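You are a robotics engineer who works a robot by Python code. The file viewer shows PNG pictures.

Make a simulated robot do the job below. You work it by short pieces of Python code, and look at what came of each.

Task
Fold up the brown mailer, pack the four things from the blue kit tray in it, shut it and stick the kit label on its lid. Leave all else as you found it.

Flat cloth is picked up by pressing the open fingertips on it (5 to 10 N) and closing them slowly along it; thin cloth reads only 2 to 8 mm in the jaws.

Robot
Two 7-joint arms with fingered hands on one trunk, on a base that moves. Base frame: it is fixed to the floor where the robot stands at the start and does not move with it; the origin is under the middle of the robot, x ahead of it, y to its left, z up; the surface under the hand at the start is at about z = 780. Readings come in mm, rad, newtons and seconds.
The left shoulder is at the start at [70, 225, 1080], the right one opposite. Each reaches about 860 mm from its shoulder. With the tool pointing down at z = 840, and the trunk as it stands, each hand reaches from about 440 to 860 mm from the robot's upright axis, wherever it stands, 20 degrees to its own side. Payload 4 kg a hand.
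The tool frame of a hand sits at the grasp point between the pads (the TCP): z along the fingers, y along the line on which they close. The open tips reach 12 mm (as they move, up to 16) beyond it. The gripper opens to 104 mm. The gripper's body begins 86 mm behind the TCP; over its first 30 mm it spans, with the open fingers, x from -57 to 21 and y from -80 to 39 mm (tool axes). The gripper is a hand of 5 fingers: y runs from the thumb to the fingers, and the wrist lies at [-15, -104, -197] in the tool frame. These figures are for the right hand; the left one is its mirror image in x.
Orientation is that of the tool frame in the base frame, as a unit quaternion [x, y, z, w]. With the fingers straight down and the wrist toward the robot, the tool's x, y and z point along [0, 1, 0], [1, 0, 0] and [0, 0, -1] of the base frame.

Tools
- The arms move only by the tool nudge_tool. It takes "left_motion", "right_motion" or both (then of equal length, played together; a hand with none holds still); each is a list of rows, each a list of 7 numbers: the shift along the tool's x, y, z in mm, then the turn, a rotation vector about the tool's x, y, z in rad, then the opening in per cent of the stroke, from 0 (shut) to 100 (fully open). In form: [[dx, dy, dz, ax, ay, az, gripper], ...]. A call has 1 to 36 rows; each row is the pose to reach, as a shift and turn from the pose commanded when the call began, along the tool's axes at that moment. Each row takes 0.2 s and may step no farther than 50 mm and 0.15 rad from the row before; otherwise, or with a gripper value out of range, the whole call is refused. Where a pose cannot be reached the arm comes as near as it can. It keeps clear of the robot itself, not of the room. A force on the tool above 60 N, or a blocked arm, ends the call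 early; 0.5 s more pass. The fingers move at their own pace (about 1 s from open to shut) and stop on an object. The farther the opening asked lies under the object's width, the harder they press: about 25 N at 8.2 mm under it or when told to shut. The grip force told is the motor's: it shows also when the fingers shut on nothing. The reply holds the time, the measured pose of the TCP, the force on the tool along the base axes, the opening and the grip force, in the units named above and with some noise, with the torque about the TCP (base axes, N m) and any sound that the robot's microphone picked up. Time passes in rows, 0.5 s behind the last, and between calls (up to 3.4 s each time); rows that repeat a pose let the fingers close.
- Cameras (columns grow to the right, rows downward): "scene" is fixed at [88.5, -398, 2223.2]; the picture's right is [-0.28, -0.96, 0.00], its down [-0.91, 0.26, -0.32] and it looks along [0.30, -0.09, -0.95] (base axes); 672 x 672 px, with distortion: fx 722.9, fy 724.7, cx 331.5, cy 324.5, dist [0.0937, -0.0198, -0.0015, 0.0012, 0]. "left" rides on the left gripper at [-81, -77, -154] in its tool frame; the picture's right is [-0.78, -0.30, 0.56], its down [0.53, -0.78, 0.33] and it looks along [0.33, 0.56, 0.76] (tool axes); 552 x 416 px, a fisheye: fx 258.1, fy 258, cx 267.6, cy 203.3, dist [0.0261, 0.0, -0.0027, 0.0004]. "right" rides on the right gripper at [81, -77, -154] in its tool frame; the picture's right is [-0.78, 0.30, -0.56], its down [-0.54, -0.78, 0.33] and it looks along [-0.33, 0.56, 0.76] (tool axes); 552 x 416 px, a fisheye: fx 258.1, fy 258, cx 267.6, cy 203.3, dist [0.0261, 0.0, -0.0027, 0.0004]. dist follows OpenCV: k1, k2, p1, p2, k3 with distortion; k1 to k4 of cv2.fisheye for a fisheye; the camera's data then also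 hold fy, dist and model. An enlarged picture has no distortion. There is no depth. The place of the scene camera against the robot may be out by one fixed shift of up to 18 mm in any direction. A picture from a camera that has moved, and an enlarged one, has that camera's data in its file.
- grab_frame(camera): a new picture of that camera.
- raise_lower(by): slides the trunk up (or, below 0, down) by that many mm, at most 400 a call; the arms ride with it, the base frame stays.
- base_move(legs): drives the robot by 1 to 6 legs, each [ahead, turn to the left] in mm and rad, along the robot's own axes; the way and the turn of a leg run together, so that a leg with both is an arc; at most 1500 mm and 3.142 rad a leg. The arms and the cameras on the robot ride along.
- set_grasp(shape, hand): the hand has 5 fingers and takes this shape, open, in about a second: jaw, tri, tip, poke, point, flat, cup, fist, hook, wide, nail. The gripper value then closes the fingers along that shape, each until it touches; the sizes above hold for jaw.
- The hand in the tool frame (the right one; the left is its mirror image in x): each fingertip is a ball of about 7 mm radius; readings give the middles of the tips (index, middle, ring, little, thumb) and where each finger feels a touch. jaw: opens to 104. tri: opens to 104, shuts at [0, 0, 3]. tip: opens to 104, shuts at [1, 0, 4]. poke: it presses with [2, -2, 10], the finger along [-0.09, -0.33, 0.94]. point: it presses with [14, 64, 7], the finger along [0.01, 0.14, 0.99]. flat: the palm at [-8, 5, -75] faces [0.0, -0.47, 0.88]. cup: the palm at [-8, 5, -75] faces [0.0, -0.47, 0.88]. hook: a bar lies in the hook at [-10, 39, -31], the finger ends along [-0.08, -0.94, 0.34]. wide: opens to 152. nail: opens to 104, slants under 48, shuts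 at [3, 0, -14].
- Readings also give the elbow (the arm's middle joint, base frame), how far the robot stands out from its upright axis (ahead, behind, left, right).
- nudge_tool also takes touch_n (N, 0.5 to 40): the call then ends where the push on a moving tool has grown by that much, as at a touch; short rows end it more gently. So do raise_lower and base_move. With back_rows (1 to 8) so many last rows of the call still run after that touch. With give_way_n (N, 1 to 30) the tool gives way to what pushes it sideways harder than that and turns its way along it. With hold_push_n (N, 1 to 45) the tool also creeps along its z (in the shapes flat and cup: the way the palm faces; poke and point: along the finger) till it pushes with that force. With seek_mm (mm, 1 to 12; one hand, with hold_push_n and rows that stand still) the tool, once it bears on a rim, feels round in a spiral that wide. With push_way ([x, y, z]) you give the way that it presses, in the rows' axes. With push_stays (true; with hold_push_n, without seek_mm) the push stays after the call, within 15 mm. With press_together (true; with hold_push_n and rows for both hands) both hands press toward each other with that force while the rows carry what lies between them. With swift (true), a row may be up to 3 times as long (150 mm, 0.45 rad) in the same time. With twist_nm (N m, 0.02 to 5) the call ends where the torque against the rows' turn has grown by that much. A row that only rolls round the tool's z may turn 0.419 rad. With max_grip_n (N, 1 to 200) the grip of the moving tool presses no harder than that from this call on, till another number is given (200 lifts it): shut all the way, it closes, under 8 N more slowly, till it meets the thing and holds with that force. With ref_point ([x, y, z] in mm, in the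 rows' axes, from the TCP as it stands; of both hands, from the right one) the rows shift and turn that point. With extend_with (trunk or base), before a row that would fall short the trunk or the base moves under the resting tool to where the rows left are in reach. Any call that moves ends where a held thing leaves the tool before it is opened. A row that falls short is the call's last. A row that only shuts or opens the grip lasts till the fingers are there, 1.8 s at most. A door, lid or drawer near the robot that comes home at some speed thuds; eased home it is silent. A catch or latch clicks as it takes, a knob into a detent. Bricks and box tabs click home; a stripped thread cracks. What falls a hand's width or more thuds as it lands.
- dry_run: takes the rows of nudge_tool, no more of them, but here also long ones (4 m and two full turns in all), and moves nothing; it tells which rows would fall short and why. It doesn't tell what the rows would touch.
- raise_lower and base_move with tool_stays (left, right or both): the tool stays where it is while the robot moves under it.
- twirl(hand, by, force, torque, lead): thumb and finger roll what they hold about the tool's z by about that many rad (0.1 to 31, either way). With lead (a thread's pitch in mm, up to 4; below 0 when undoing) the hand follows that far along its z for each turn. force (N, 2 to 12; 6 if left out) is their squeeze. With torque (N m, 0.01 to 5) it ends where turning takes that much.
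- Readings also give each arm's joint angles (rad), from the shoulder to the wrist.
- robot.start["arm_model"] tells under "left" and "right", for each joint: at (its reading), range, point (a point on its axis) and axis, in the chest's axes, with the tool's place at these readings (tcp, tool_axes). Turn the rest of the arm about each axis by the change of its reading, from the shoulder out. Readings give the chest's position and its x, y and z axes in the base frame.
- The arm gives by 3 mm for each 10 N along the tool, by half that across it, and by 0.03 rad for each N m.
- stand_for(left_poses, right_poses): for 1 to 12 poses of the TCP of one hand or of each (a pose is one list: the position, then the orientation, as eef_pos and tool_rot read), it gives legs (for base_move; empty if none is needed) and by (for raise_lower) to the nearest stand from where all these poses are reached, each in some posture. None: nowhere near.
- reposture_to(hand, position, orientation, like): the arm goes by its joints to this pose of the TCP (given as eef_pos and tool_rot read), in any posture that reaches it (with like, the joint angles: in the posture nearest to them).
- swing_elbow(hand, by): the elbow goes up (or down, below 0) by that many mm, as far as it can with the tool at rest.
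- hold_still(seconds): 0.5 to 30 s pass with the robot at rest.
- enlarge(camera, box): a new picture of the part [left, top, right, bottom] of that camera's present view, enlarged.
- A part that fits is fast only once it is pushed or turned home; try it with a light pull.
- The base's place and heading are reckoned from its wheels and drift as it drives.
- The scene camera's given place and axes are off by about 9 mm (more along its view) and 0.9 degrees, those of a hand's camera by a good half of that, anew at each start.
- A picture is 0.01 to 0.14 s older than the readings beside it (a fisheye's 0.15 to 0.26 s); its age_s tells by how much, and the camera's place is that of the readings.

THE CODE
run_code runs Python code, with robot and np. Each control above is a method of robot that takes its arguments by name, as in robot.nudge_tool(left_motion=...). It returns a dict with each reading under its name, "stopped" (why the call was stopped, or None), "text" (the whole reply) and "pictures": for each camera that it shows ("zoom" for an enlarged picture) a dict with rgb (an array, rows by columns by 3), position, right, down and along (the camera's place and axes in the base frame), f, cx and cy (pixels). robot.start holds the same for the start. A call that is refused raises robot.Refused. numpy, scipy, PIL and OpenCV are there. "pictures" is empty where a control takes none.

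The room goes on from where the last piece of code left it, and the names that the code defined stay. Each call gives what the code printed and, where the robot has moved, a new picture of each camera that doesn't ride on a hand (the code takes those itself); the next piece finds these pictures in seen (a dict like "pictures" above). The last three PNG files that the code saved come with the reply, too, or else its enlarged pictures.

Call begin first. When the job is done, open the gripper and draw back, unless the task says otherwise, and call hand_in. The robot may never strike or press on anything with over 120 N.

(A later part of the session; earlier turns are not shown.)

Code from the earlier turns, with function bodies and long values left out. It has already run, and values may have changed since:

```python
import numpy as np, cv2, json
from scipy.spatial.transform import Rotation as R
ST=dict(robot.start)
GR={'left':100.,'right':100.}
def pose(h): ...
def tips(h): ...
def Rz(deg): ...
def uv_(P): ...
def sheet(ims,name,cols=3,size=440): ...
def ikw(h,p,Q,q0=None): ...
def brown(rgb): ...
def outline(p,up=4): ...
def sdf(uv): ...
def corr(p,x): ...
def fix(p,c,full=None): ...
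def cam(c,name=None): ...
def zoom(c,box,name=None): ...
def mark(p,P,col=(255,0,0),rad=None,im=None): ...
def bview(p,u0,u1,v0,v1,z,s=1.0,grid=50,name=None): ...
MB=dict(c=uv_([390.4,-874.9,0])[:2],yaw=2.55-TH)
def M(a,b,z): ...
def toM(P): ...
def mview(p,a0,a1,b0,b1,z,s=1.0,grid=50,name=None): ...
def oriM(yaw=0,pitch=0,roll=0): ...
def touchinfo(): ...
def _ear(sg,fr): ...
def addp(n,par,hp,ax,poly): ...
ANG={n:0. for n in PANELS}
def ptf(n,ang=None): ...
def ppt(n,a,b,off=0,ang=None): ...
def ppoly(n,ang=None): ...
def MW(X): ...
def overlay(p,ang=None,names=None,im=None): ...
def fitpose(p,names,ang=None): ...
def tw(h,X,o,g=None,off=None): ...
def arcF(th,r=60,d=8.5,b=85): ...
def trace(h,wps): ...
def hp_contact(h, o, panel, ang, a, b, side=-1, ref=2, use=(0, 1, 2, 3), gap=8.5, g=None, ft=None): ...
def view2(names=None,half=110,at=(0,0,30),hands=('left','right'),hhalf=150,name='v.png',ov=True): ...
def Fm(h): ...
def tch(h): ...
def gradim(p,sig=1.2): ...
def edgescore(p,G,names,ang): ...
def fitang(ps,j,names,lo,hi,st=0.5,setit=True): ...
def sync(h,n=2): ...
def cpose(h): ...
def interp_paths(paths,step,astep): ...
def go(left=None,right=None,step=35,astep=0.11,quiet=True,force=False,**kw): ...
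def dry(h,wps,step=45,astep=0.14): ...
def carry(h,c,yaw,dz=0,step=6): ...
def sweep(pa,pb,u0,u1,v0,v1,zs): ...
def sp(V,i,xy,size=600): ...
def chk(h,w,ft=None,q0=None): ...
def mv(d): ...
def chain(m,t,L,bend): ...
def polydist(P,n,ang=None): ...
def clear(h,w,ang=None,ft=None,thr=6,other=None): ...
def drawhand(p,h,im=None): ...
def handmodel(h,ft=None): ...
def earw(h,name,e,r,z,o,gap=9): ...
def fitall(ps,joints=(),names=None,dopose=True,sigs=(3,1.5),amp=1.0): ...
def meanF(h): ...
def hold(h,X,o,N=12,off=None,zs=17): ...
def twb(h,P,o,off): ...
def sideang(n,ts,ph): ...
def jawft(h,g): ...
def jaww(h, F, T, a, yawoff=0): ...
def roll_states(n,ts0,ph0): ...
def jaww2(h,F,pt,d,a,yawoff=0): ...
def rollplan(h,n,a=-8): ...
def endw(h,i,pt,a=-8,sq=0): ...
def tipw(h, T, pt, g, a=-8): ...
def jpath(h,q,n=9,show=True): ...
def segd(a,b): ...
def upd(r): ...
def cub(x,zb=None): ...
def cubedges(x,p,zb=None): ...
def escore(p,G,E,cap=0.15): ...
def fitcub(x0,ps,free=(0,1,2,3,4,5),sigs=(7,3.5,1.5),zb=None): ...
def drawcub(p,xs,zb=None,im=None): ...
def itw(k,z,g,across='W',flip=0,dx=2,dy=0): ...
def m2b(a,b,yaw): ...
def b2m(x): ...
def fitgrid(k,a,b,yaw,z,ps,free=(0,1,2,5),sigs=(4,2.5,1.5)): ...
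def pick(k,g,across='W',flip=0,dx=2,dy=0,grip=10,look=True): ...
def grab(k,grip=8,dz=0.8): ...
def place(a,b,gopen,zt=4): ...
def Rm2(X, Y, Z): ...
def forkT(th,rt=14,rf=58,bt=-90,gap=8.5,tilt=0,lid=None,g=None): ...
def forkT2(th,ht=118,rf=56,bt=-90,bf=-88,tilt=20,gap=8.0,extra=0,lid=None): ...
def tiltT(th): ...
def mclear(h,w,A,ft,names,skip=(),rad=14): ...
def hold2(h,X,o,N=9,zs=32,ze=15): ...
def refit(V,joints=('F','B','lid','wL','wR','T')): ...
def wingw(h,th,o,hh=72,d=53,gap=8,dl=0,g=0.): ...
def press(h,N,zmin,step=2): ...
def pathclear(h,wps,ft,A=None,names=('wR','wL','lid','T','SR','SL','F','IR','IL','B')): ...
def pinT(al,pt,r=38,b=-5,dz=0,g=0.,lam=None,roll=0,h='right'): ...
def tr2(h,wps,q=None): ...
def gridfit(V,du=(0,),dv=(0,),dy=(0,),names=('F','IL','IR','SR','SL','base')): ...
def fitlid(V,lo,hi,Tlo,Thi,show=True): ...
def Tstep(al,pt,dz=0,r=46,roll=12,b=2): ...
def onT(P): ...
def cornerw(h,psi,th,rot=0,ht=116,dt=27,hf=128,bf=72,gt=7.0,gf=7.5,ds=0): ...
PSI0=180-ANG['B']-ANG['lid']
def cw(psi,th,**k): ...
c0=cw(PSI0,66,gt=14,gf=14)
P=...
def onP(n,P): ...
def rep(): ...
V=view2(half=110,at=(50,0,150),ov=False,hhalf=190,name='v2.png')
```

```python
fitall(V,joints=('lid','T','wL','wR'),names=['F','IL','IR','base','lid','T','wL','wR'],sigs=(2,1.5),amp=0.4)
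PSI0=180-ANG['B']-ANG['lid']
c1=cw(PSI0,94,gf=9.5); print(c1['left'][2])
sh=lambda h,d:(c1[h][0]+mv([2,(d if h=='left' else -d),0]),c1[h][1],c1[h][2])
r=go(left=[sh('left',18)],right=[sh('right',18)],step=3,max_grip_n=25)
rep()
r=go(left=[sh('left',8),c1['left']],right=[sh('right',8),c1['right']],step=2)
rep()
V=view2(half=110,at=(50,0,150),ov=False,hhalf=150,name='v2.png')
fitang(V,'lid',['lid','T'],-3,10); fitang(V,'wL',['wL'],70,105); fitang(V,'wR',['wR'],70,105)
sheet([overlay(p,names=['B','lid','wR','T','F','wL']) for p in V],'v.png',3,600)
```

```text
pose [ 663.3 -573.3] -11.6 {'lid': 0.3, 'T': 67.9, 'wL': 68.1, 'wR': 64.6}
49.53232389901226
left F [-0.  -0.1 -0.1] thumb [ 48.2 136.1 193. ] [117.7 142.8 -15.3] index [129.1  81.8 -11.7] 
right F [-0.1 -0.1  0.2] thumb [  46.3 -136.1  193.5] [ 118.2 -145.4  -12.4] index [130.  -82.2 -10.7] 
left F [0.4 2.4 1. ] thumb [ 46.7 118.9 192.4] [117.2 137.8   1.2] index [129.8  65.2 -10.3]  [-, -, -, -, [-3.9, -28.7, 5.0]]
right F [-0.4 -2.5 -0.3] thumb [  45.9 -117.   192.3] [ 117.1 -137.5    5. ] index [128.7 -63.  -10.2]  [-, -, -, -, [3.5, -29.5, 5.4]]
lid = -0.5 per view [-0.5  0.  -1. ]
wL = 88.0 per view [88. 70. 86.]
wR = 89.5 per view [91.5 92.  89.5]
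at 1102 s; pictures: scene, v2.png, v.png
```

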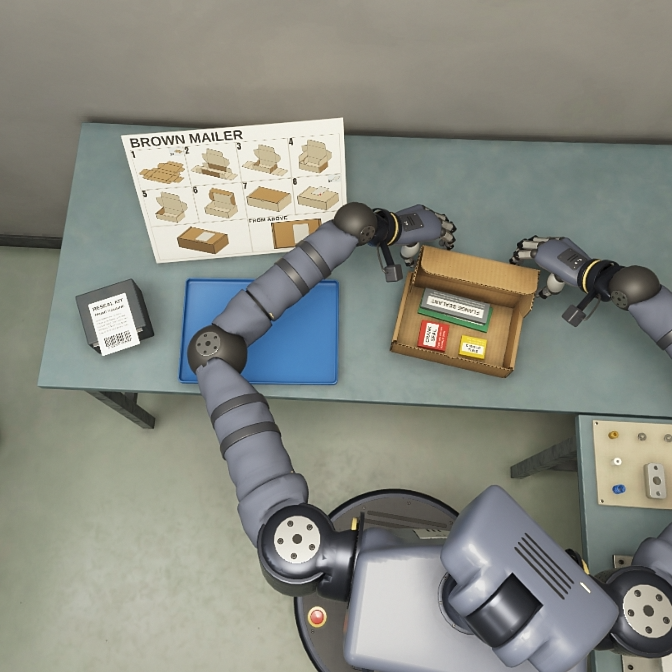

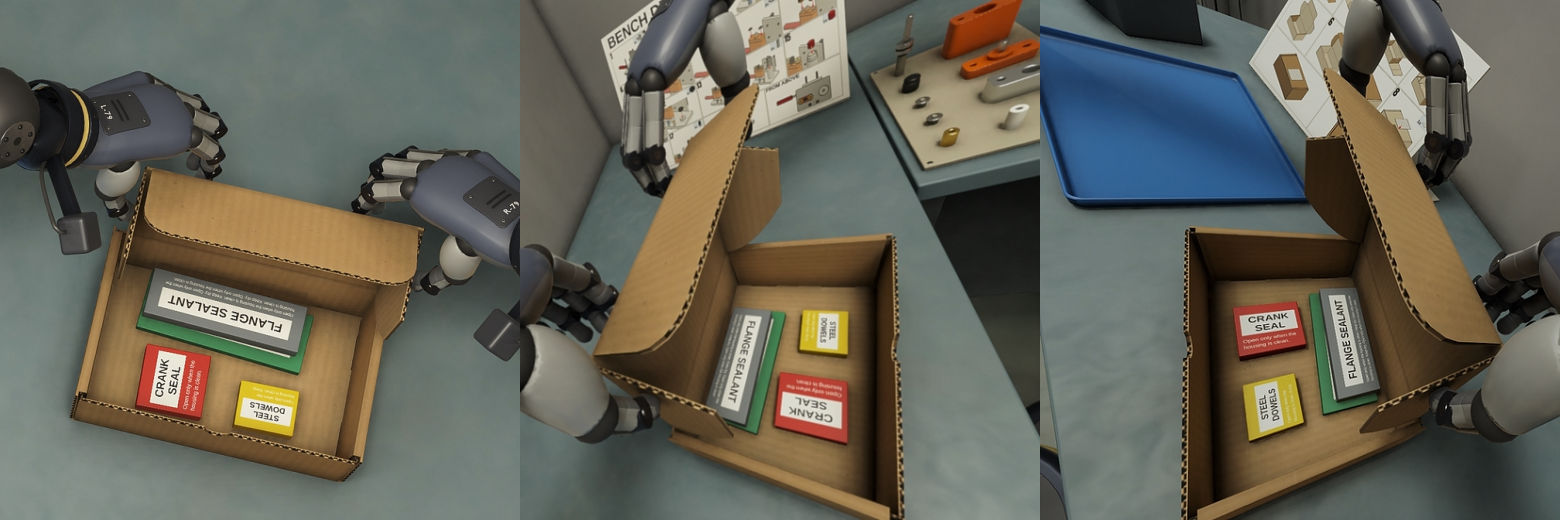

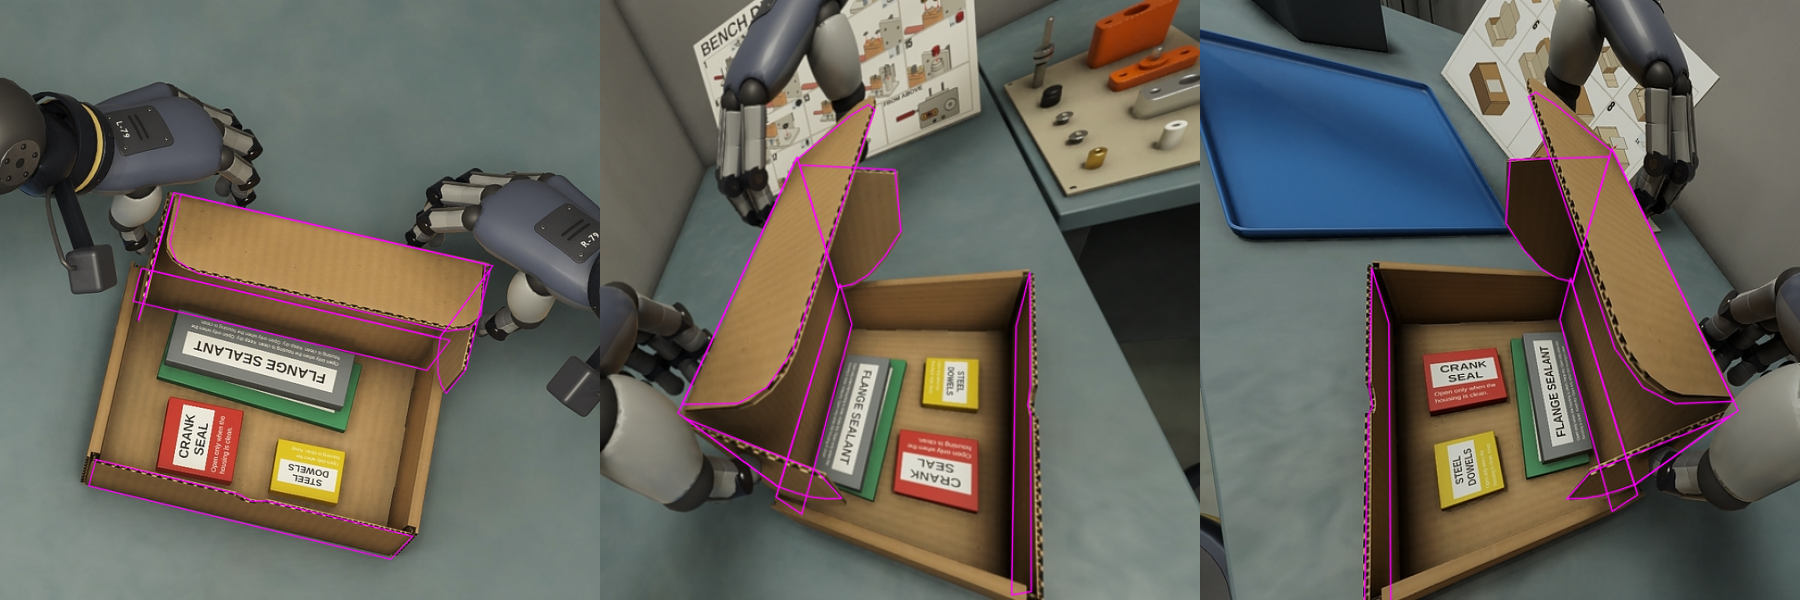

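```python
INW={'left':3.0,'right':1.8}; DS={'left':0.,'right':0.}
def cwl(h,psi,ds=0):
    w=cornerw(h,psi,94,bf=62,rot=8,gf=9.5,ds=ds+DS[h])[0]; s=-1 if h=='left' else 1
    return (w[0]+mv([0,s*INW[h],0]),w[1],c1[h][2])
r=go(left=[cwl('left',PSI0)],right=[cwl('right',PSI0)],step=1.5); rep()
ps=[(85,1.5),(80,2.),(75,2.),(70,2.),(65,2.)]
r=go(left=[cwl('left',p,d) for p,d in ps],right=[cwl('right',p,d) for p,d in ps],step=4)
ANG.update(lid=180-65-ANG['B'],wL=93,wR=93); rep()
V=view2(half=110,at=(30,0,130),ov=False,hhalf=150,name='v2.png')
gridfit(V,du=(-15,-10,-5,0,5),dv=(0,),dy=(0,),names=('F','IL','IR'))
fitang(V,'lid',['lid','T'],10,30); fitang(V,'wL',['wL'],80,105); fitang(V,'wR',['wR'],80,105)
sheet([overlay(p,names=['B','lid','wR','T','F','wL']) for p in V],'v.png',3,600)
```

```text
left F [0.4 2.6 0.5] thumb [ 47.4 117.6 193.7] [118.1 137.3  -7.1] index [130.5  63.7  -9.6]  [-, -, -, -, [-3.2, -29.0, 4.5]]
right F [-0.1 -2.2 -1.2] thumb [  46.8 -115.2  194.3] [ 118.7 -137.7   -5.4] index [130.8 -61.2  -9.4]  [-, -, -, -, [4.6, -28.4, 5.6]]
left F [-0.   1.6  0.7] thumb [  6.9 117.3 168.2] [112.9 133.2  -9.1] index [124.   63.  -14.4]  [-, -, -, -, [-3.3, -28.5, 5.9]]
right F [ 0.8 -1.6  0.8] thumb [   2.8 -115.4  169.5] [ 115.9 -136.4   -7.3] index [126.5 -61.9 -11.2]  [[9.9, 29.0, 5.1], -, -, -, [3.1, -28.6, 5.6]]
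pose [ 659.  -570.4] -11.83 {}
lid = 19.5 per view [19.  19.5 19.5]
wL = 94.0 per view [98.  93.  94.5]
wR = 91.5 per view [91.5 94.  91.5]
at 1107 s; pictures: scene, v2.png, v.png
```

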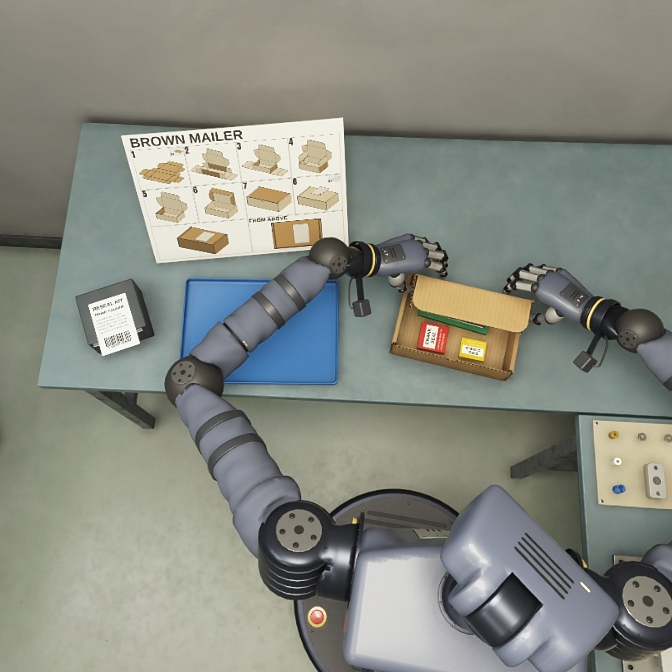

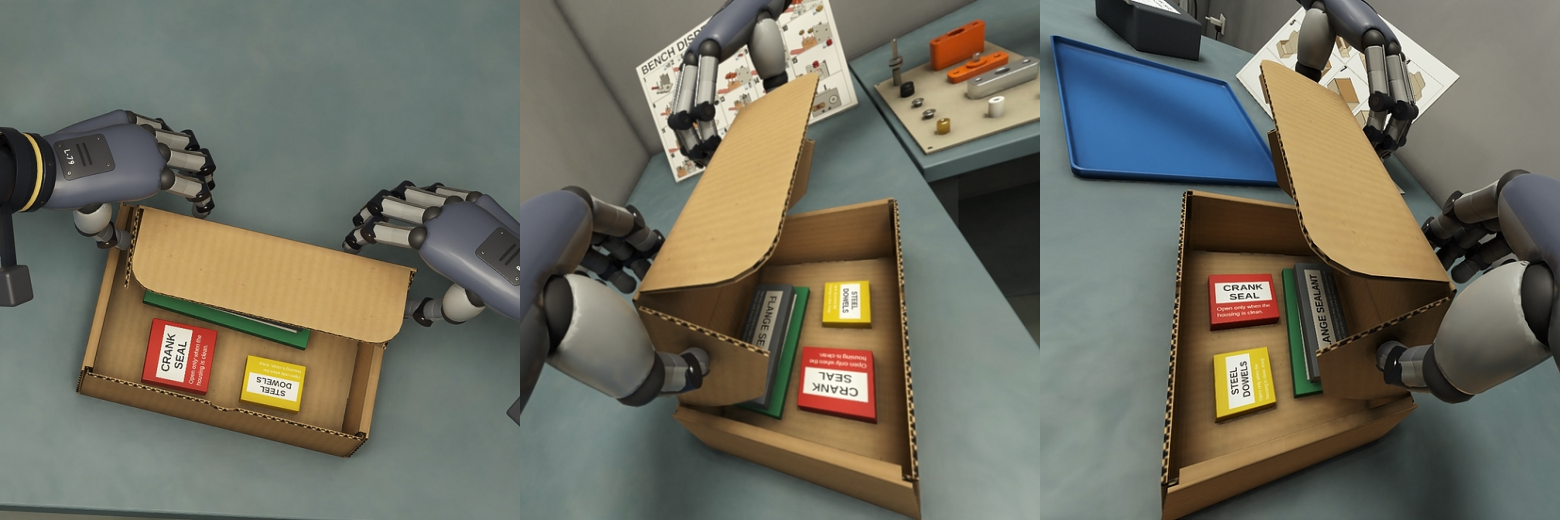

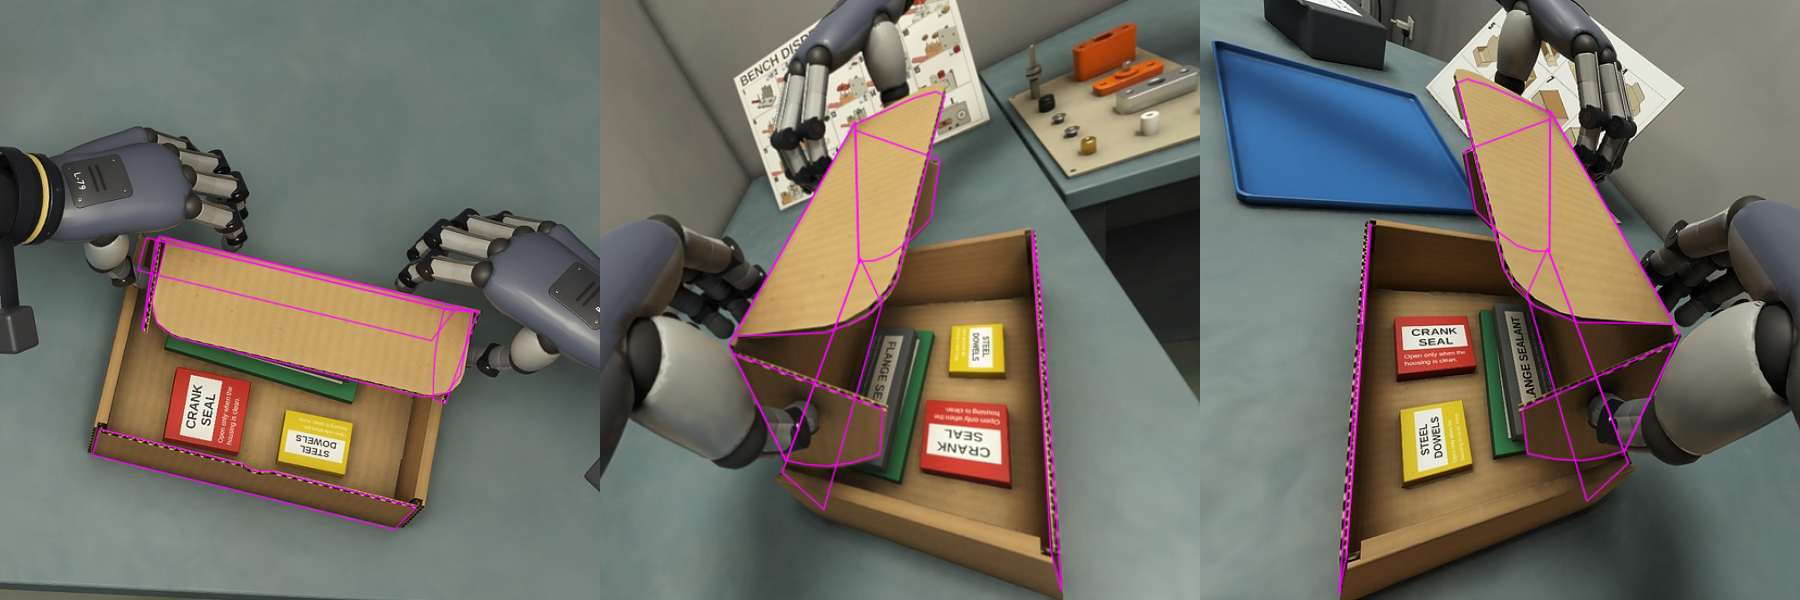

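```python
print(toM(cpose('left')[0]),toM(cwl('left',66,2)[0]))
INW={'left':2.,'right':2.5}
ps=[(62,3),(56,3.),(50,3.),(45,3.)]
r=go(left=[cwl('left',p,d) for p,d in ps],right=[cwl('right',p,d) for p,d in ps],step=4)
ANG.update(lid=180-47-ANG['B']); rep()
V=view2(half=110,at=(10,0,110),ov=False,hhalf=150,name='v2.png')
gridfit(V,du=(-15,-10,-5,0,5),dv=(0,),dy=(0,),names=('F','IL','IR'))
fitang(V,'lid',['lid','T'],30,50); fitang(V,'wL',['wL'],80,105); fitang(V,'wR',['wR'],80,105)
sheet([overlay(p,names=['B','lid','wR','T','F','wL']) for p in V],'v.png',3,600)
```

```text
[ 25.09  85.99 183.13] [ 22.49  87.96 184.13]
left F [-0.3  1.1  0.2] thumb [-23.1 116.8 137.1] [112.6 140.   -9.4] index [125.6  63.1  -5.9]  [-, -, -, -, [-2.3, -29.0, 6.5]]
right F [ 0.8 -1.7  1. ] thumb [ -23.9 -114.8  137.7] [ 113.5 -140.7   -6.1] index [126.  -61.1  -6.7]  [[8.6, 28.9, 7.0], -, -, -, [1.8, -29.4, 7.4]]
pose [ 654.7 -567.7] -11.81 {}
lid = 40.5 per view [40.5 40.5 40.5]
wL = 90.5 per view [ 91.  89. 105.]
wR = 92.5 per view [85.  91.5 92.5]
at 1111 s; pictures: scene, v2.png, v.png
```

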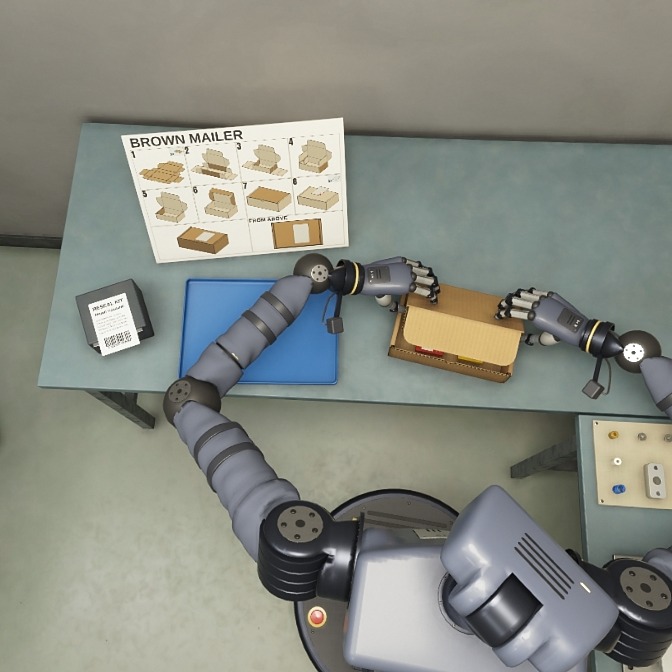

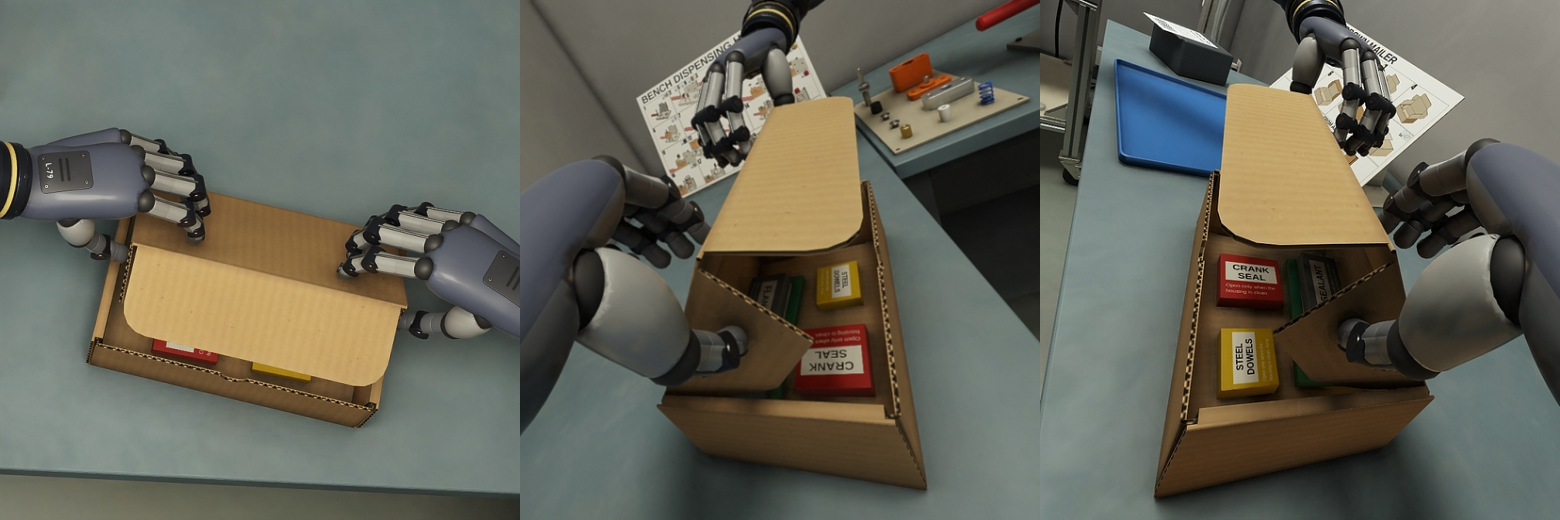

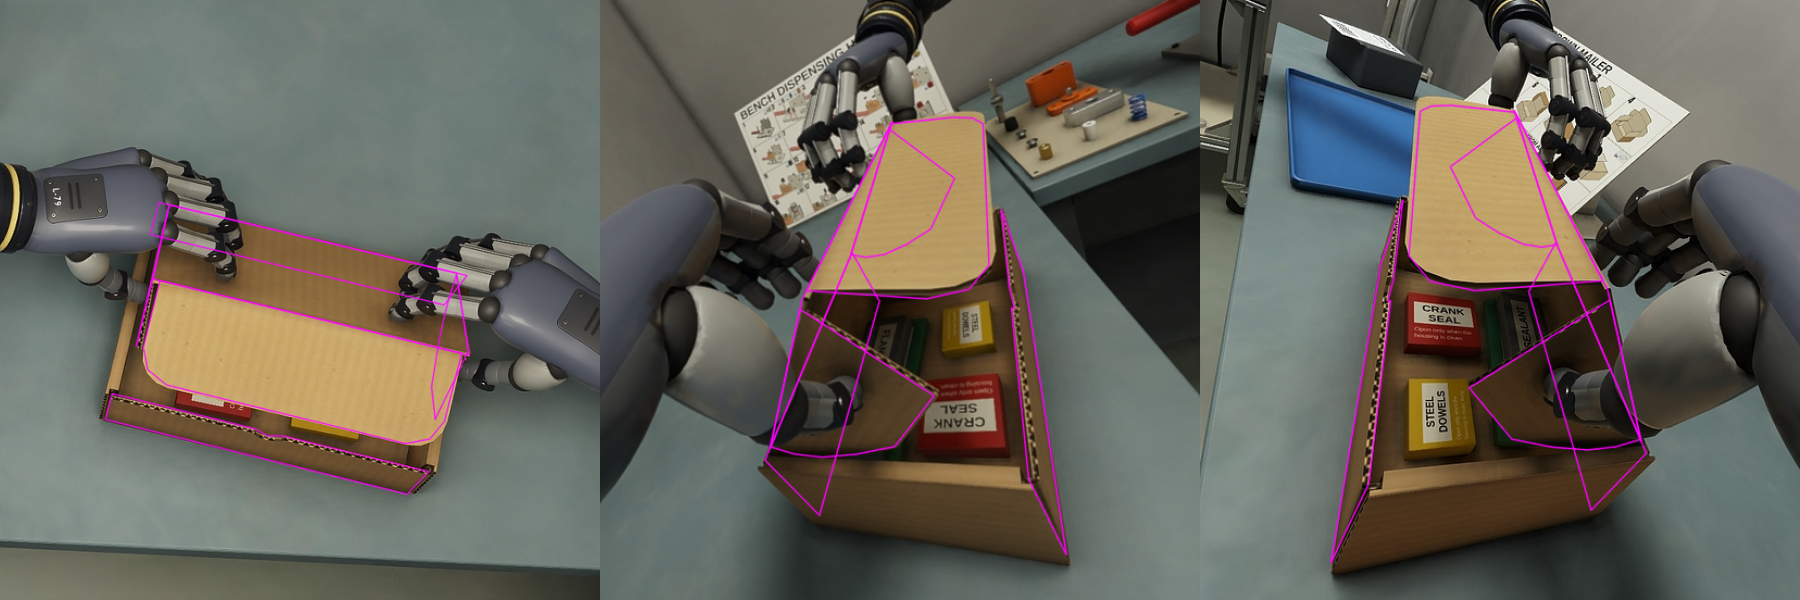

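```python
ps=[(42,2),(37,2.),(33,2.),(30,2.)]
r=go(left=[cwl('left',p,d) for p,d in ps],right=[cwl('right',p,d) for p,d in ps],step=3)
ANG.update(lid=180-31-ANG['B']); rep()
V=view2(half=110,at=(0,0,100),ov=False,hhalf=150,name='v2.png')
gridfit(V,du=(-10,-5,0,5),dv=(0,),dy=(0,),names=('F','IL','IR'))
fitang(V,'lid',['lid'],50,65); fitang(V,'T',['T'],55,80); fitang(V,'F',['F'],82,95)
sheet([overlay(p,names=['B','lid','wR','T','F','wL']) for p in V],'v.png',3,600)
print(ST['left_joint angles'],ST['right_joint angles'])
```

```text
left F [0.6 1.6 0.4] thumb [-35.5 117.7 111.3] [114.2 136.8  -8.4] index [126.8  63.8  -9.4]  [[-7.3, 29.3, 7.8], -, -, -, [-1.3, -29.3, 7.0]]
right F [-0.2 -2.3  0.8] thumb [ -35.8 -113.4  111.4] [ 114.4 -136.8   -5.1] index [125.9 -59.3  -9.7]  [[8.8, 29.3, 8.1], -, -, -, [0.3, -28.2, 6.4]]
pose [ 648.7 -564.6] -12.26 {}
lid = 55.0 per view [55. 50. 51.]
T = 61.5 per view [55.  63.5 61.5]
F = 89.5 per view [90.  90.  89.5]
[0.831, 0.726, -0.97, 1.395, 2.286, -1.065, -1.278] [0.81, 0.869, -1.091, 1.641, 2.323, -0.71, -1.199]
at 1115 s; pictures: scene, v2.png, v.png
```

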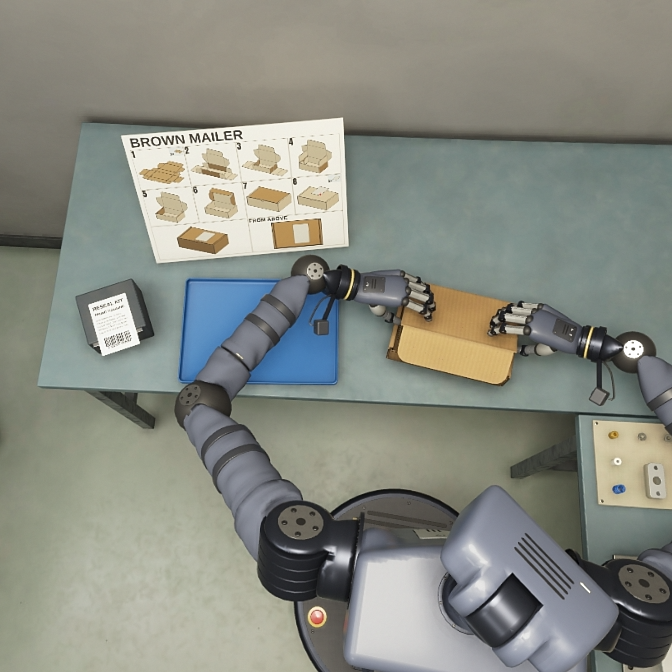

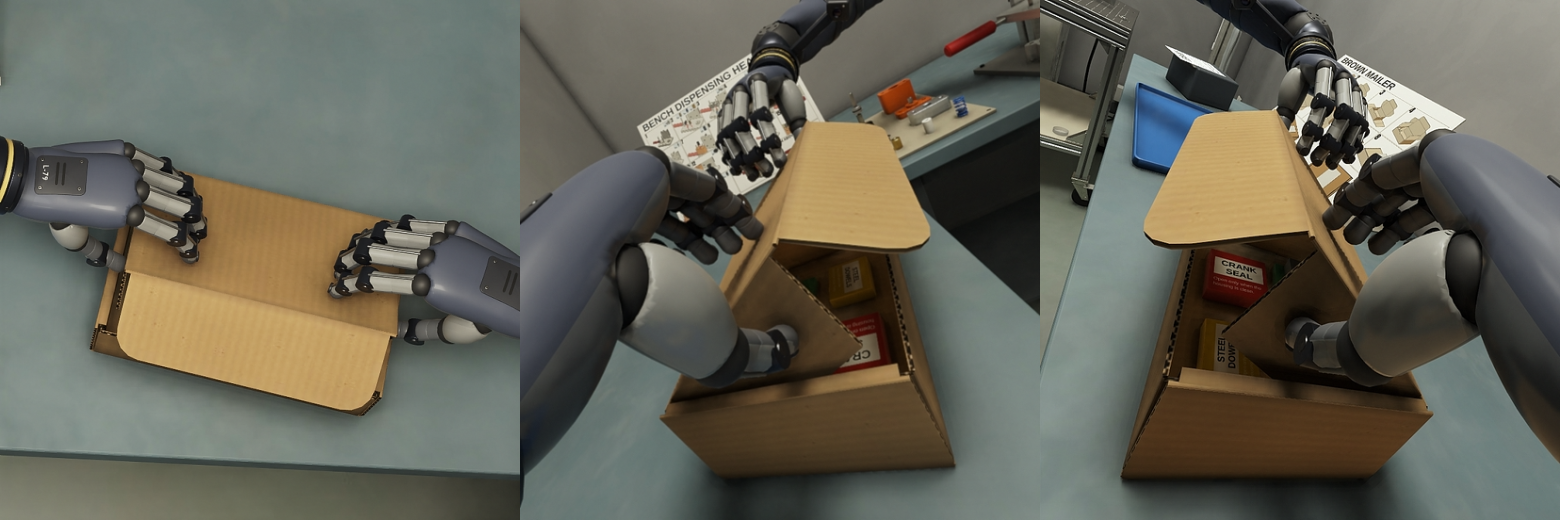

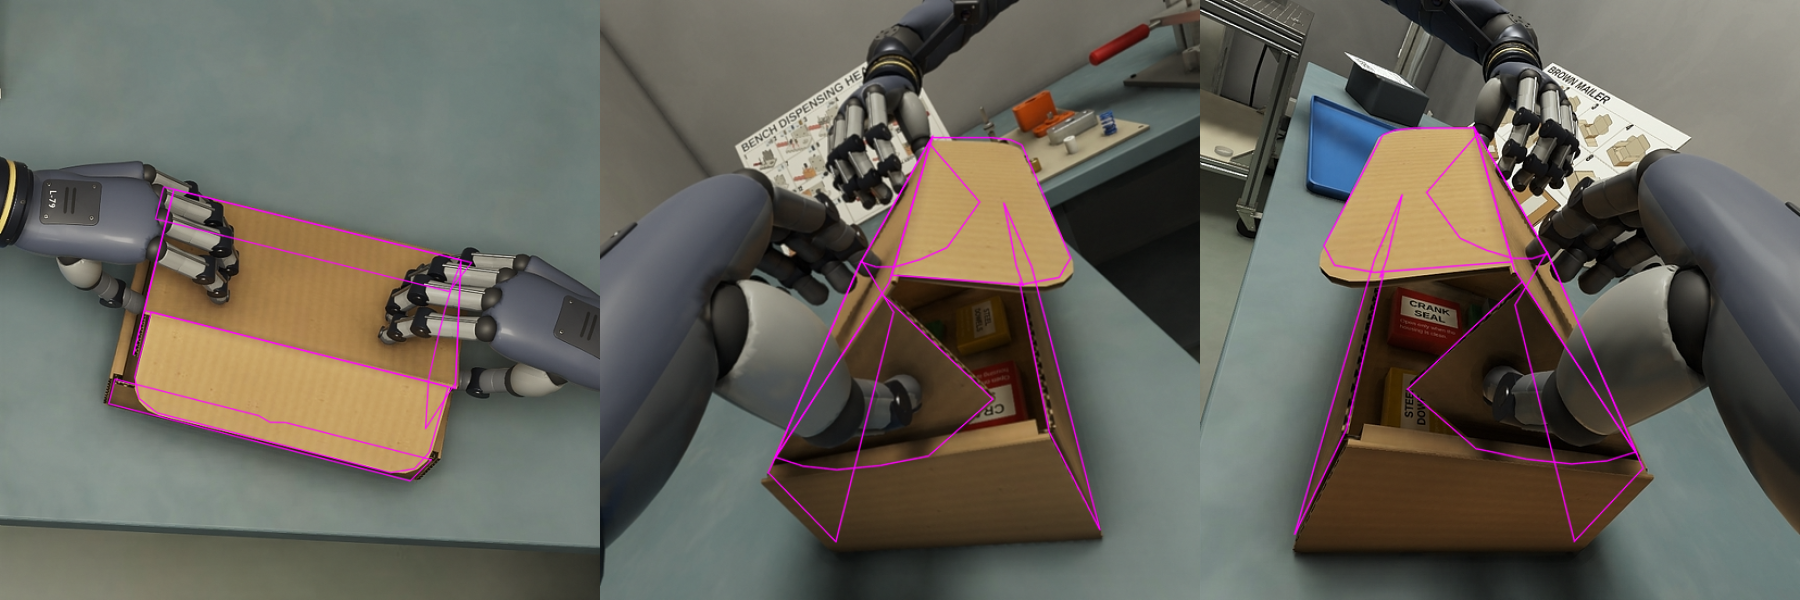

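```python
ANG.update(T=65,wL=90,wR=90,lid=55.5)
GT=48.
def tuckw(psi,th,r=42,b=-25,gt=7.0,gf=7.5,g=GT,h='right'):
    A=dict(ANG); A['lid']=180-psi-A['B']; A['T']=th; ft=jawft(h,g); L=(ft[0][1]+ft[1][1])/2-ft[4][1]
    Pt=ppt('T',304.5+r,b,-gt-1,A); hs=np.arange(60,151,0.25); Pf=np.array([ppt('lid',153+x,b,-gf-1,A) for x in hs])
    i=np.argmin(abs(np.linalg.norm(Pf-Pt,axis=1)-L)); d=Pf[i]-Pt; pt=np.degrees(np.arctan2(d[2],d[0]))+1.0
    o=oriM(0,pt,0); return (MW(Pt)-o.apply(ft[4]),o,g),A,hs[i],pt
lw=pose('left')
for psi,th in ((33.5,65),(32,85),(30,107),(25,107),(20,105)):
    w,A,hh,pt=tuckw(psi,th); q=ikw('right',w[0],w[1]); print(psi,th,hh,round(pt),clear('right',w,ang=A,ft=jawft('right',GT),thr=8),q[0],round(q[1],3),ppt('T',373,0,-1,A).round(1))
w0=tuckw(33.5,65,gt=13,gf=12)[0]
p0,q0=cpose('right')
wps=[(p0+mv([0,-12,10]),q0,c1['right'][2]),(p0+mv([0,-25,50]),q0,GT),(w0[0]+mv([-5,-50,50]),oriM(30,15,0),GT),(w0[0]+[0,0,35],w0[1],GT),w0]
print(pathclear('right',wps[1:],None))
seq=interp_paths({'right':wps},10,0.05)['right']; print([clear('right',w,ft=jawft('right',GT),thr=0) for w in seq[::5]])
```

```text
33.5 65 128.0 9 {'T:t2': -1, 'lid:i2': 0, 'lid:m2': 0, 'lid:r2': 3} [ 0.43  0.02 -0.78  2.1   2.83  1.85 -2.4 ] 0.0 [-108.8    0.   124.7]
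32 85 121.25 19 {'T:t2': -1, 'lid:i2': 0, 'lid:m2': 0, 'lid:r2': 3} [ 0.53  0.21 -1.02  2.11  2.82  1.77 -2.12] 0.0 [-94.1   0.  102.2]
30 107 106.75 23 {'T:t2': -1, 'lid:i2': 0, 'lid:m2': 0, 'lid:r2': 3} [ 0.53  0.25 -1.08  2.08  2.76  1.69 -2.04] 0.0 [-71.2   0.   85.2]
25 107 106.75 28 {'T:t2': -1, 'lid:i2': 0, 'lid:m2': 0, 'lid:r2': 3} [ 0.71  0.35 -1.35  2.07  2.78  1.72 -1.77] 0.0 [-71.4   0.   72.3]
20 105 108.25 33 {'T:t2': -1, 'lid:i2': 0, 'lid:m2': 0, 'F:t2': 3, 'lid:r2': 3} [ 0.88  0.36 -1.62  2.05  2.78  1.79 -1.53] 0.0 [-72.9   0.   59.6]
((0.7, 'wR:t2'), (np.float64(0.001974959707567308), np.float64(178.98062024213425), array([ 1.1 ,  0.36, -1.43,  2.12,  0.3 , -1.86,  1.56])))
[{}, {}, {}, {}, {}, {}, {}, {}, {}]
at 1115 s; pictures: none, as the robot has not moved
```

```python
def tuckw(psi,th,r=42,b=-25,gt=7.0,gf=7.5,g=GT,h='right',yaw=14,roll=4):
    A=dict(ANG); A['lid']=180-psi-A['B']; A['T']=th; ft=jawft(h,g)
    Pt=ppt('T',304.5+r,b,-gt-1,A); Rm,t=ptf('lid',A); best=None
    for pt in np.arange(-5,55,0.25):
        o=oriM(yaw,pt,roll); p=MW(Pt)-o.apply(ft[4]); L=(toM(p+o.apply(ft[:3]))-t)@Rm; d=(-(L[:,2]-1)-1).min()
        if best is None or abs(d-gf)<best[0]: best=(abs(d-gf),pt,p,o,L[:,0]-153)
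    return (best[2],best[3],g),A,best[4].round(),best[1]
w0=tuckw(33.5,65,gt=13,gf=12)[0]
p0,q0=cpose('right')
wps=[(p0+mv([0,-16,7]),q0,c1['right'][2]),(p0+mv([0,-32,50]),q0,c1['right'][2]),(w0[0]+mv([-5,-50,50]),oriM(40,15,0),GT),(w0[0]+[0,0,35],w0[1],GT),w0]
seq=[tuckw(p,t) for p,t in((33.5,65),(32,85),(30,107),(25,107),(20,105))]
tr2('right',wps+[s[0] for s in seq])
for s in seq: print(s[2],s[3],clear('right',s[0],ang=s[1],ft=jawft('right',GT),thr=8))
pl,ql=cpose('left')
r=go(right=wps[:1],left=[(pl+mv([0,1.5,0]),ql,GR['left'])],step=3)
r=go(right=wps[1:4],step=20)
V=view2(half=110,at=(0,0,100),ov=False,hhalf=150,name='v2.png')
gridfit(V,du=(-4,0,4),dv=(-3,0,3),dy=(0,),names=('F','IL','IR','SR','SL'))
fitang(V,'lid',['lid'],45,65); fitang(V,'T',['T'],55,80); print(meanF('left'),tch('left'))
sheet([overlay(p,names=['B','lid','wR','T','F','wL']) for p in V],'v.png',3,600)
```

```text
[ -21. -106.  137.] [ 0.81  0.9  -1.07  1.64  2.35 -0.75 -1.21] 0.0 [  290. -1001.  1055.] [ 565. -861. 1014.]
  [ -21. -122.  180.] [ 0.87  0.97 -1.06  1.7   2.36 -0.78 -1.13] 0.0 [  284. -1015.  1077.] [ 562. -877. 1057.]
  [-67. -68. 210.] [ 1.25  0.85 -1.4   2.33  0.64 -1.09  1.  ] 0.0 [ 347. -996. 1129.] [ 441. -700. 1153.]
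  [-62. -18. 195.] [ 1.19  0.5  -1.41  2.23  0.41 -1.6   1.45] 0.002 [ 416. -907. 1090.] [ 437. -602. 1141.]
  [-62. -18. 160.] [ 1.13  0.51 -1.47  2.2   0.32 -1.55  1.47] 0.0 [ 407. -909. 1073.] [ 438. -602. 1106.]
  [-59. -17. 153.] [ 1.13  0.5  -1.46  2.17  0.37 -1.53  1.45] 0.0 [ 408. -908. 1074.] [ 448. -602. 1106.]
  [-55. -18. 142.] [ 1.07  0.53 -1.55  2.2   0.08 -1.49  1.52] 0.001 [ 395. -913. 1057.] [ 425. -604. 1068.]
  [-44. -18. 129.] [ 1.04  0.54 -1.59  2.16 -0.05 -1.44  1.55] 0.0 [ 389. -915. 1049.] [ 426. -607. 1043.]
  [-48. -19. 118.] [ 0.99  0.54 -1.64  2.15 -0.21 -1.43  1.6 ] 0.0 [ 380. -915. 1037.] [ 412. -607. 1018.]
  [-52. -19. 107.] [ 0.94  0.54 -1.69  2.13 -0.37 -1.43  1.65] 0.0 [ 372. -914. 1025.] [ 398. -607.  991.]
[133. 128. 126.] 11.0 {'T:t2': -1, 'lid:i2': 0, 'lid:m2': 1, 'lid:r2': 6}
[126. 121. 120.] 20.75 {'T:t2': -1, 'lid:i2': 0, 'lid:m2': 1, 'lid:r2': 6}
[112. 107. 105.] 24.75 {'T:t2': -1, 'lid:i2': 0, 'lid:m2': 1, 'lid:r2': 6}
[111. 106. 104.] 29.25 {'T:t2': -1, 'lid:i2': 0, 'lid:m2': 1, 'lid:r2': 5}
[113. 107. 105.] 34.0 {'T:t2': -1, 'lid:i2': 0, 'lid:m2': 0, 'F:t2': 3, 'lid:r2': 4}
pose [ 647.8 -565.8] -12.18 {}
lid = 54.5 per view [54.5 54.5 55. ]
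T = 59.5 per view [55.  61.5 55. ]
[0.4 0.6 0.9]  [[-8.3, 28.9, 9.5], -, -, -, [-1.1, -28.3, 7.0]]
at 1121 s; pictures: scene, v2.png, v.png
```

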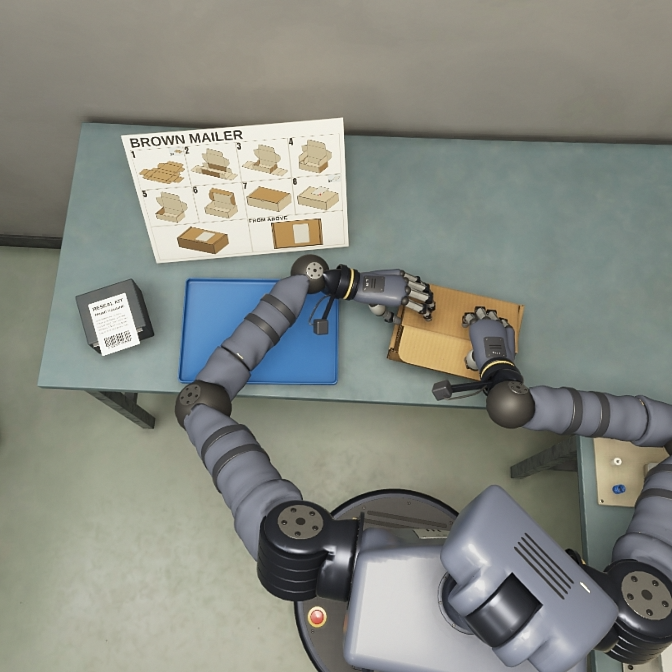

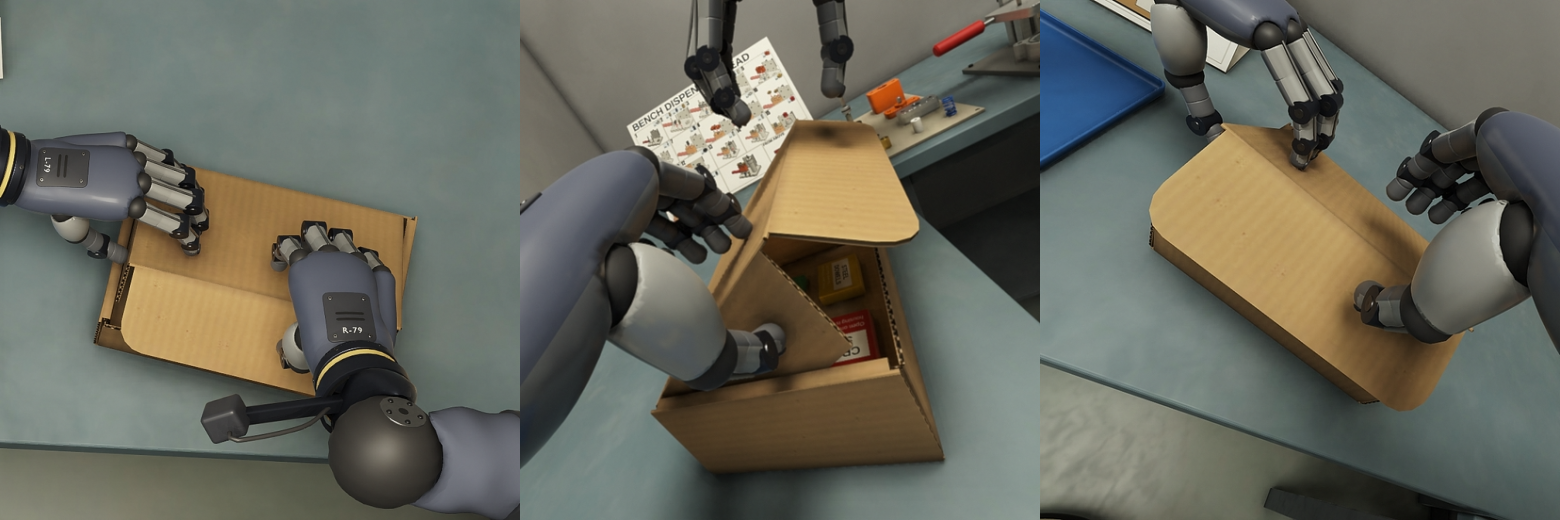

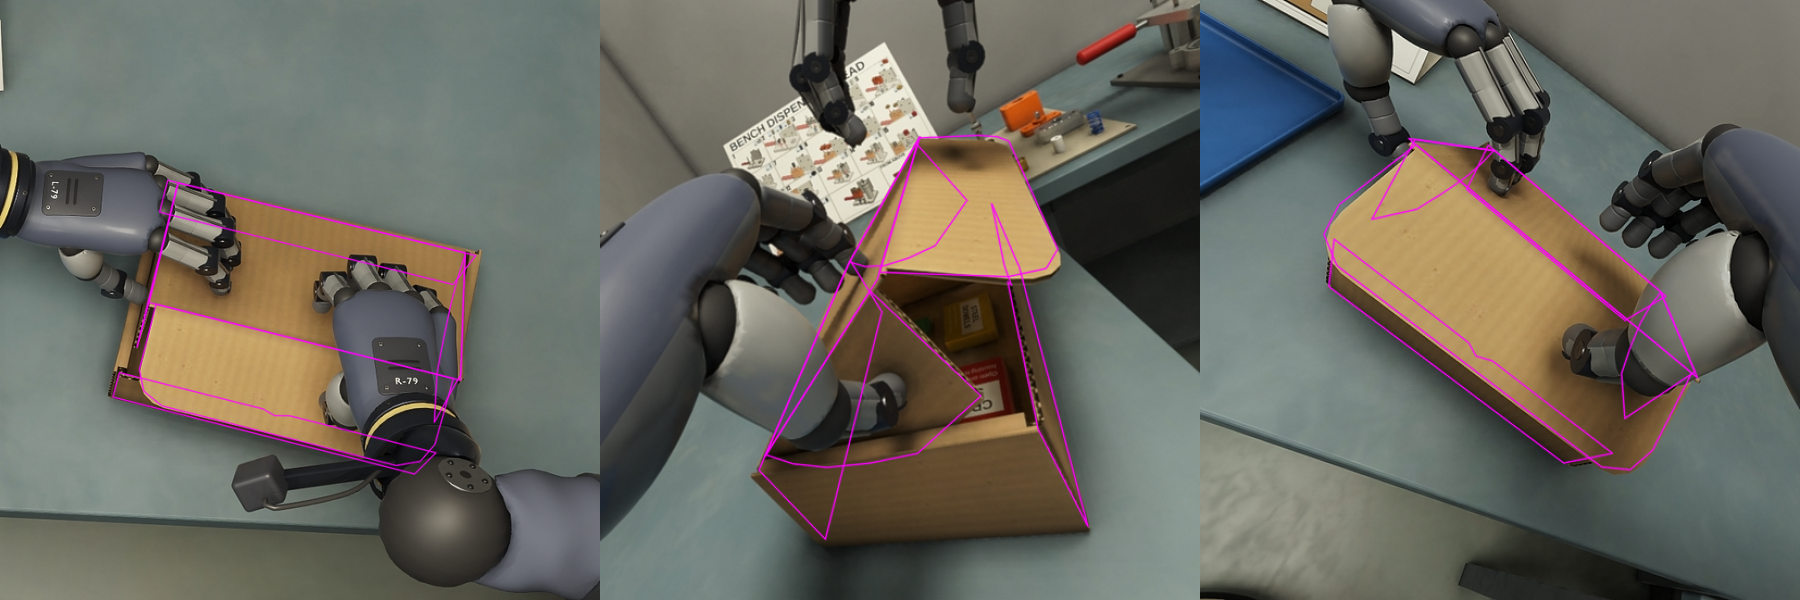

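```python
ANG.update(T=62,lid=54.5)
w0=tuckw(34,62,gt=13,gf=12)[0]; w1=tuckw(33,63,gt=8)[0]
r=go(right=[w0],step=6,touch_n=3); r=go(right=[w1],step=2)
print(meanF('right'),tch('right'),onP('lid',toM(tips('right'))[:3]),onT(toM(tips('right'))[4]))
GB=66.; oB=oriM(-90+4.0,0,-4); ftB=jawft('left',GB)
def blockw(gap): return (MW((85+gap,35,63))-oB.apply(ftB[4]),oB,GB)
print(toM(blockw(0)[0]+oB.apply(ftB)).round(1))
pl,ql=cpose('left')
wl=[(pl+mv([0,14,7]),ql,GR['left']),(pl+mv([10,35,50]),ql,GR['left']),(MW((105,60,150)),oB,GB),(blockw(14)[0]+[0,0,45],oB,GB),blockw(10)]
print(pathclear('left',wl[1:],None)); tr2('left',wl)
seq=interp_paths({'left':wl},10,0.05)['left']; print([clear('left',w,ft=jawft('left',w[2]),thr=3) for w in seq[::4]])
for s in [tuckw(p,t) for p,t in((30,107),(20,105))]: print(clear('left',blockw(0),ang=s[1],ft=ftB,thr=6,other=s[0]))
```

```text
[ 0.5 -0.1 -0.1]  [[133.8  -4.4  -8. ]
 [129.8 -20.7  -9.5]
 [127.5 -37.1 -14.5]] [ 44.5 -25.7  -7.2]
[[ 84.8 -48.9  62.4]
 [101.7 -47.7  60.6]
 [118.6 -47.5  63.4]
 [134.6 -45.1  78.9]
 [ 85.   35.   63. ]]
((0.9, 'wL:t2'), (np.float64(0.0019610382058727663), 1000000000.0, array([ 1.25, -0.  , -1.32,  0.46,  1.85, -1.23, -1.29])))
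  [-22. 103. 137.] [ 0.83  0.75 -0.96  1.39  2.3  -1.08 -1.28] 0.0 [ 427. -100. 1037.] [ 690. -263. 1015.]
  [-12. 124. 180.] [ 0.9   0.78 -0.94  1.39  2.32 -1.14 -1.22] 0.0 [ 434.  -93. 1057.] [ 705. -245. 1058.]
  [105.  60. 150.] [ 1.36  0.19 -1.29  0.66  1.88 -1.36 -1.2 ] 0.001 [ 533. -282. 1138.] [ 806. -430. 1126.]
  [102.  -7. 110.] [ 1.31  0.04 -1.31  0.55  1.86 -1.27 -1.2 ] 0.001 [ 527. -333. 1121.] [ 789. -495. 1086.]
  [98. -7. 65.] [ 1.25 -0.01 -1.32  0.45  1.85 -1.23 -1.29] 0.001 [ 519. -346. 1102.] [ 785. -494. 1041.]
[{'lid:i2': -1, 'wL:t2': 3}, {}, {}, {}, {}, {}, {}, {}, {}]
{'B:t2': -1, 'lid:t2': -1, 'B:i2': 0, 'lid:i2': 0, 'B:i1': 1, 'lid:i1': 1, 'B:t1': 5, 'lid:t1': 5}
{'B:t2': -1, 'lid:t2': -1, 'B:i2': 0, 'lid:i2': 0, 'B:i1': 1, 'lid:i1': 1, 'B:t1': 5, 'lid:t1': 5}
at 1124 s; pictures: scene
```

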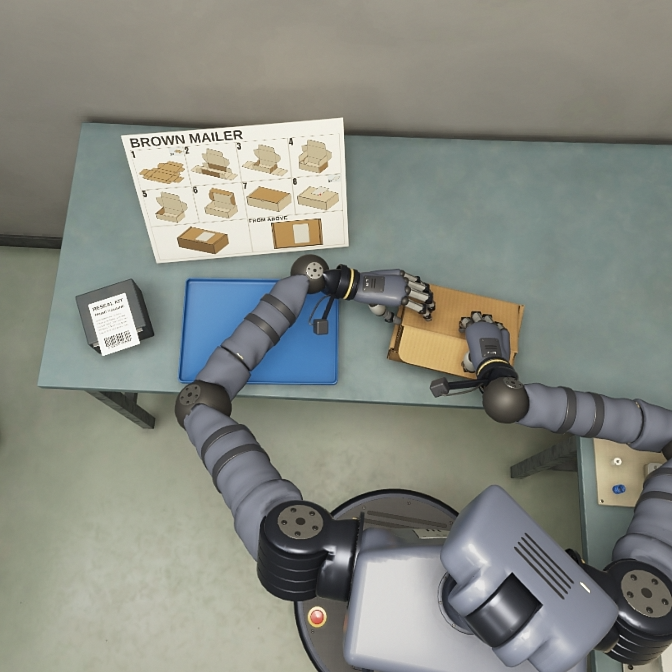

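```python
r=go(left=wl[:1],step=4); print(meanF('right'),tch('right'))
r=go(left=wl[1:4],step=22); r=go(left=wl[4:],step=10,touch_n=3)
V=view2(half=110,at=(0,0,100),ov=False,hhalf=150,name='v2.png')
gridfit(V,du=(-4,0,4),dv=(-3,0,3),dy=(0,),names=('F','IL','IR','SR','SL','B'))
fitang(V,'lid',['lid'],48,60); fitang(V,'T',['T'],55,80); print(meanF('right'),tch('right'),toM(tips('left'))[[0,4]].round(1))
sheet([overlay(p,names=['B','lid','wR','T','F','wL']) for p in V],'v.png',3,600)
```

```text
[-0.3 -0.1  0.2]  [-, -, -, -, [-4.8, -36.0, 10.5]]
pose [ 648.8 -565.1] -11.38 {}
lid = 54.0 per view [54.  53.  54.5]
T = 59.5 per view [55.5 63.5 59.5]
[-0.2 -0.1  0.4]  [-, -, -, -, [-5.4, -36.3, 11.3]] [[ 92.6 -47.1  62.8]
 [ 94.9  34.8  63.9]]
at 1132 s; pictures: scene, v2.png, v.png
```

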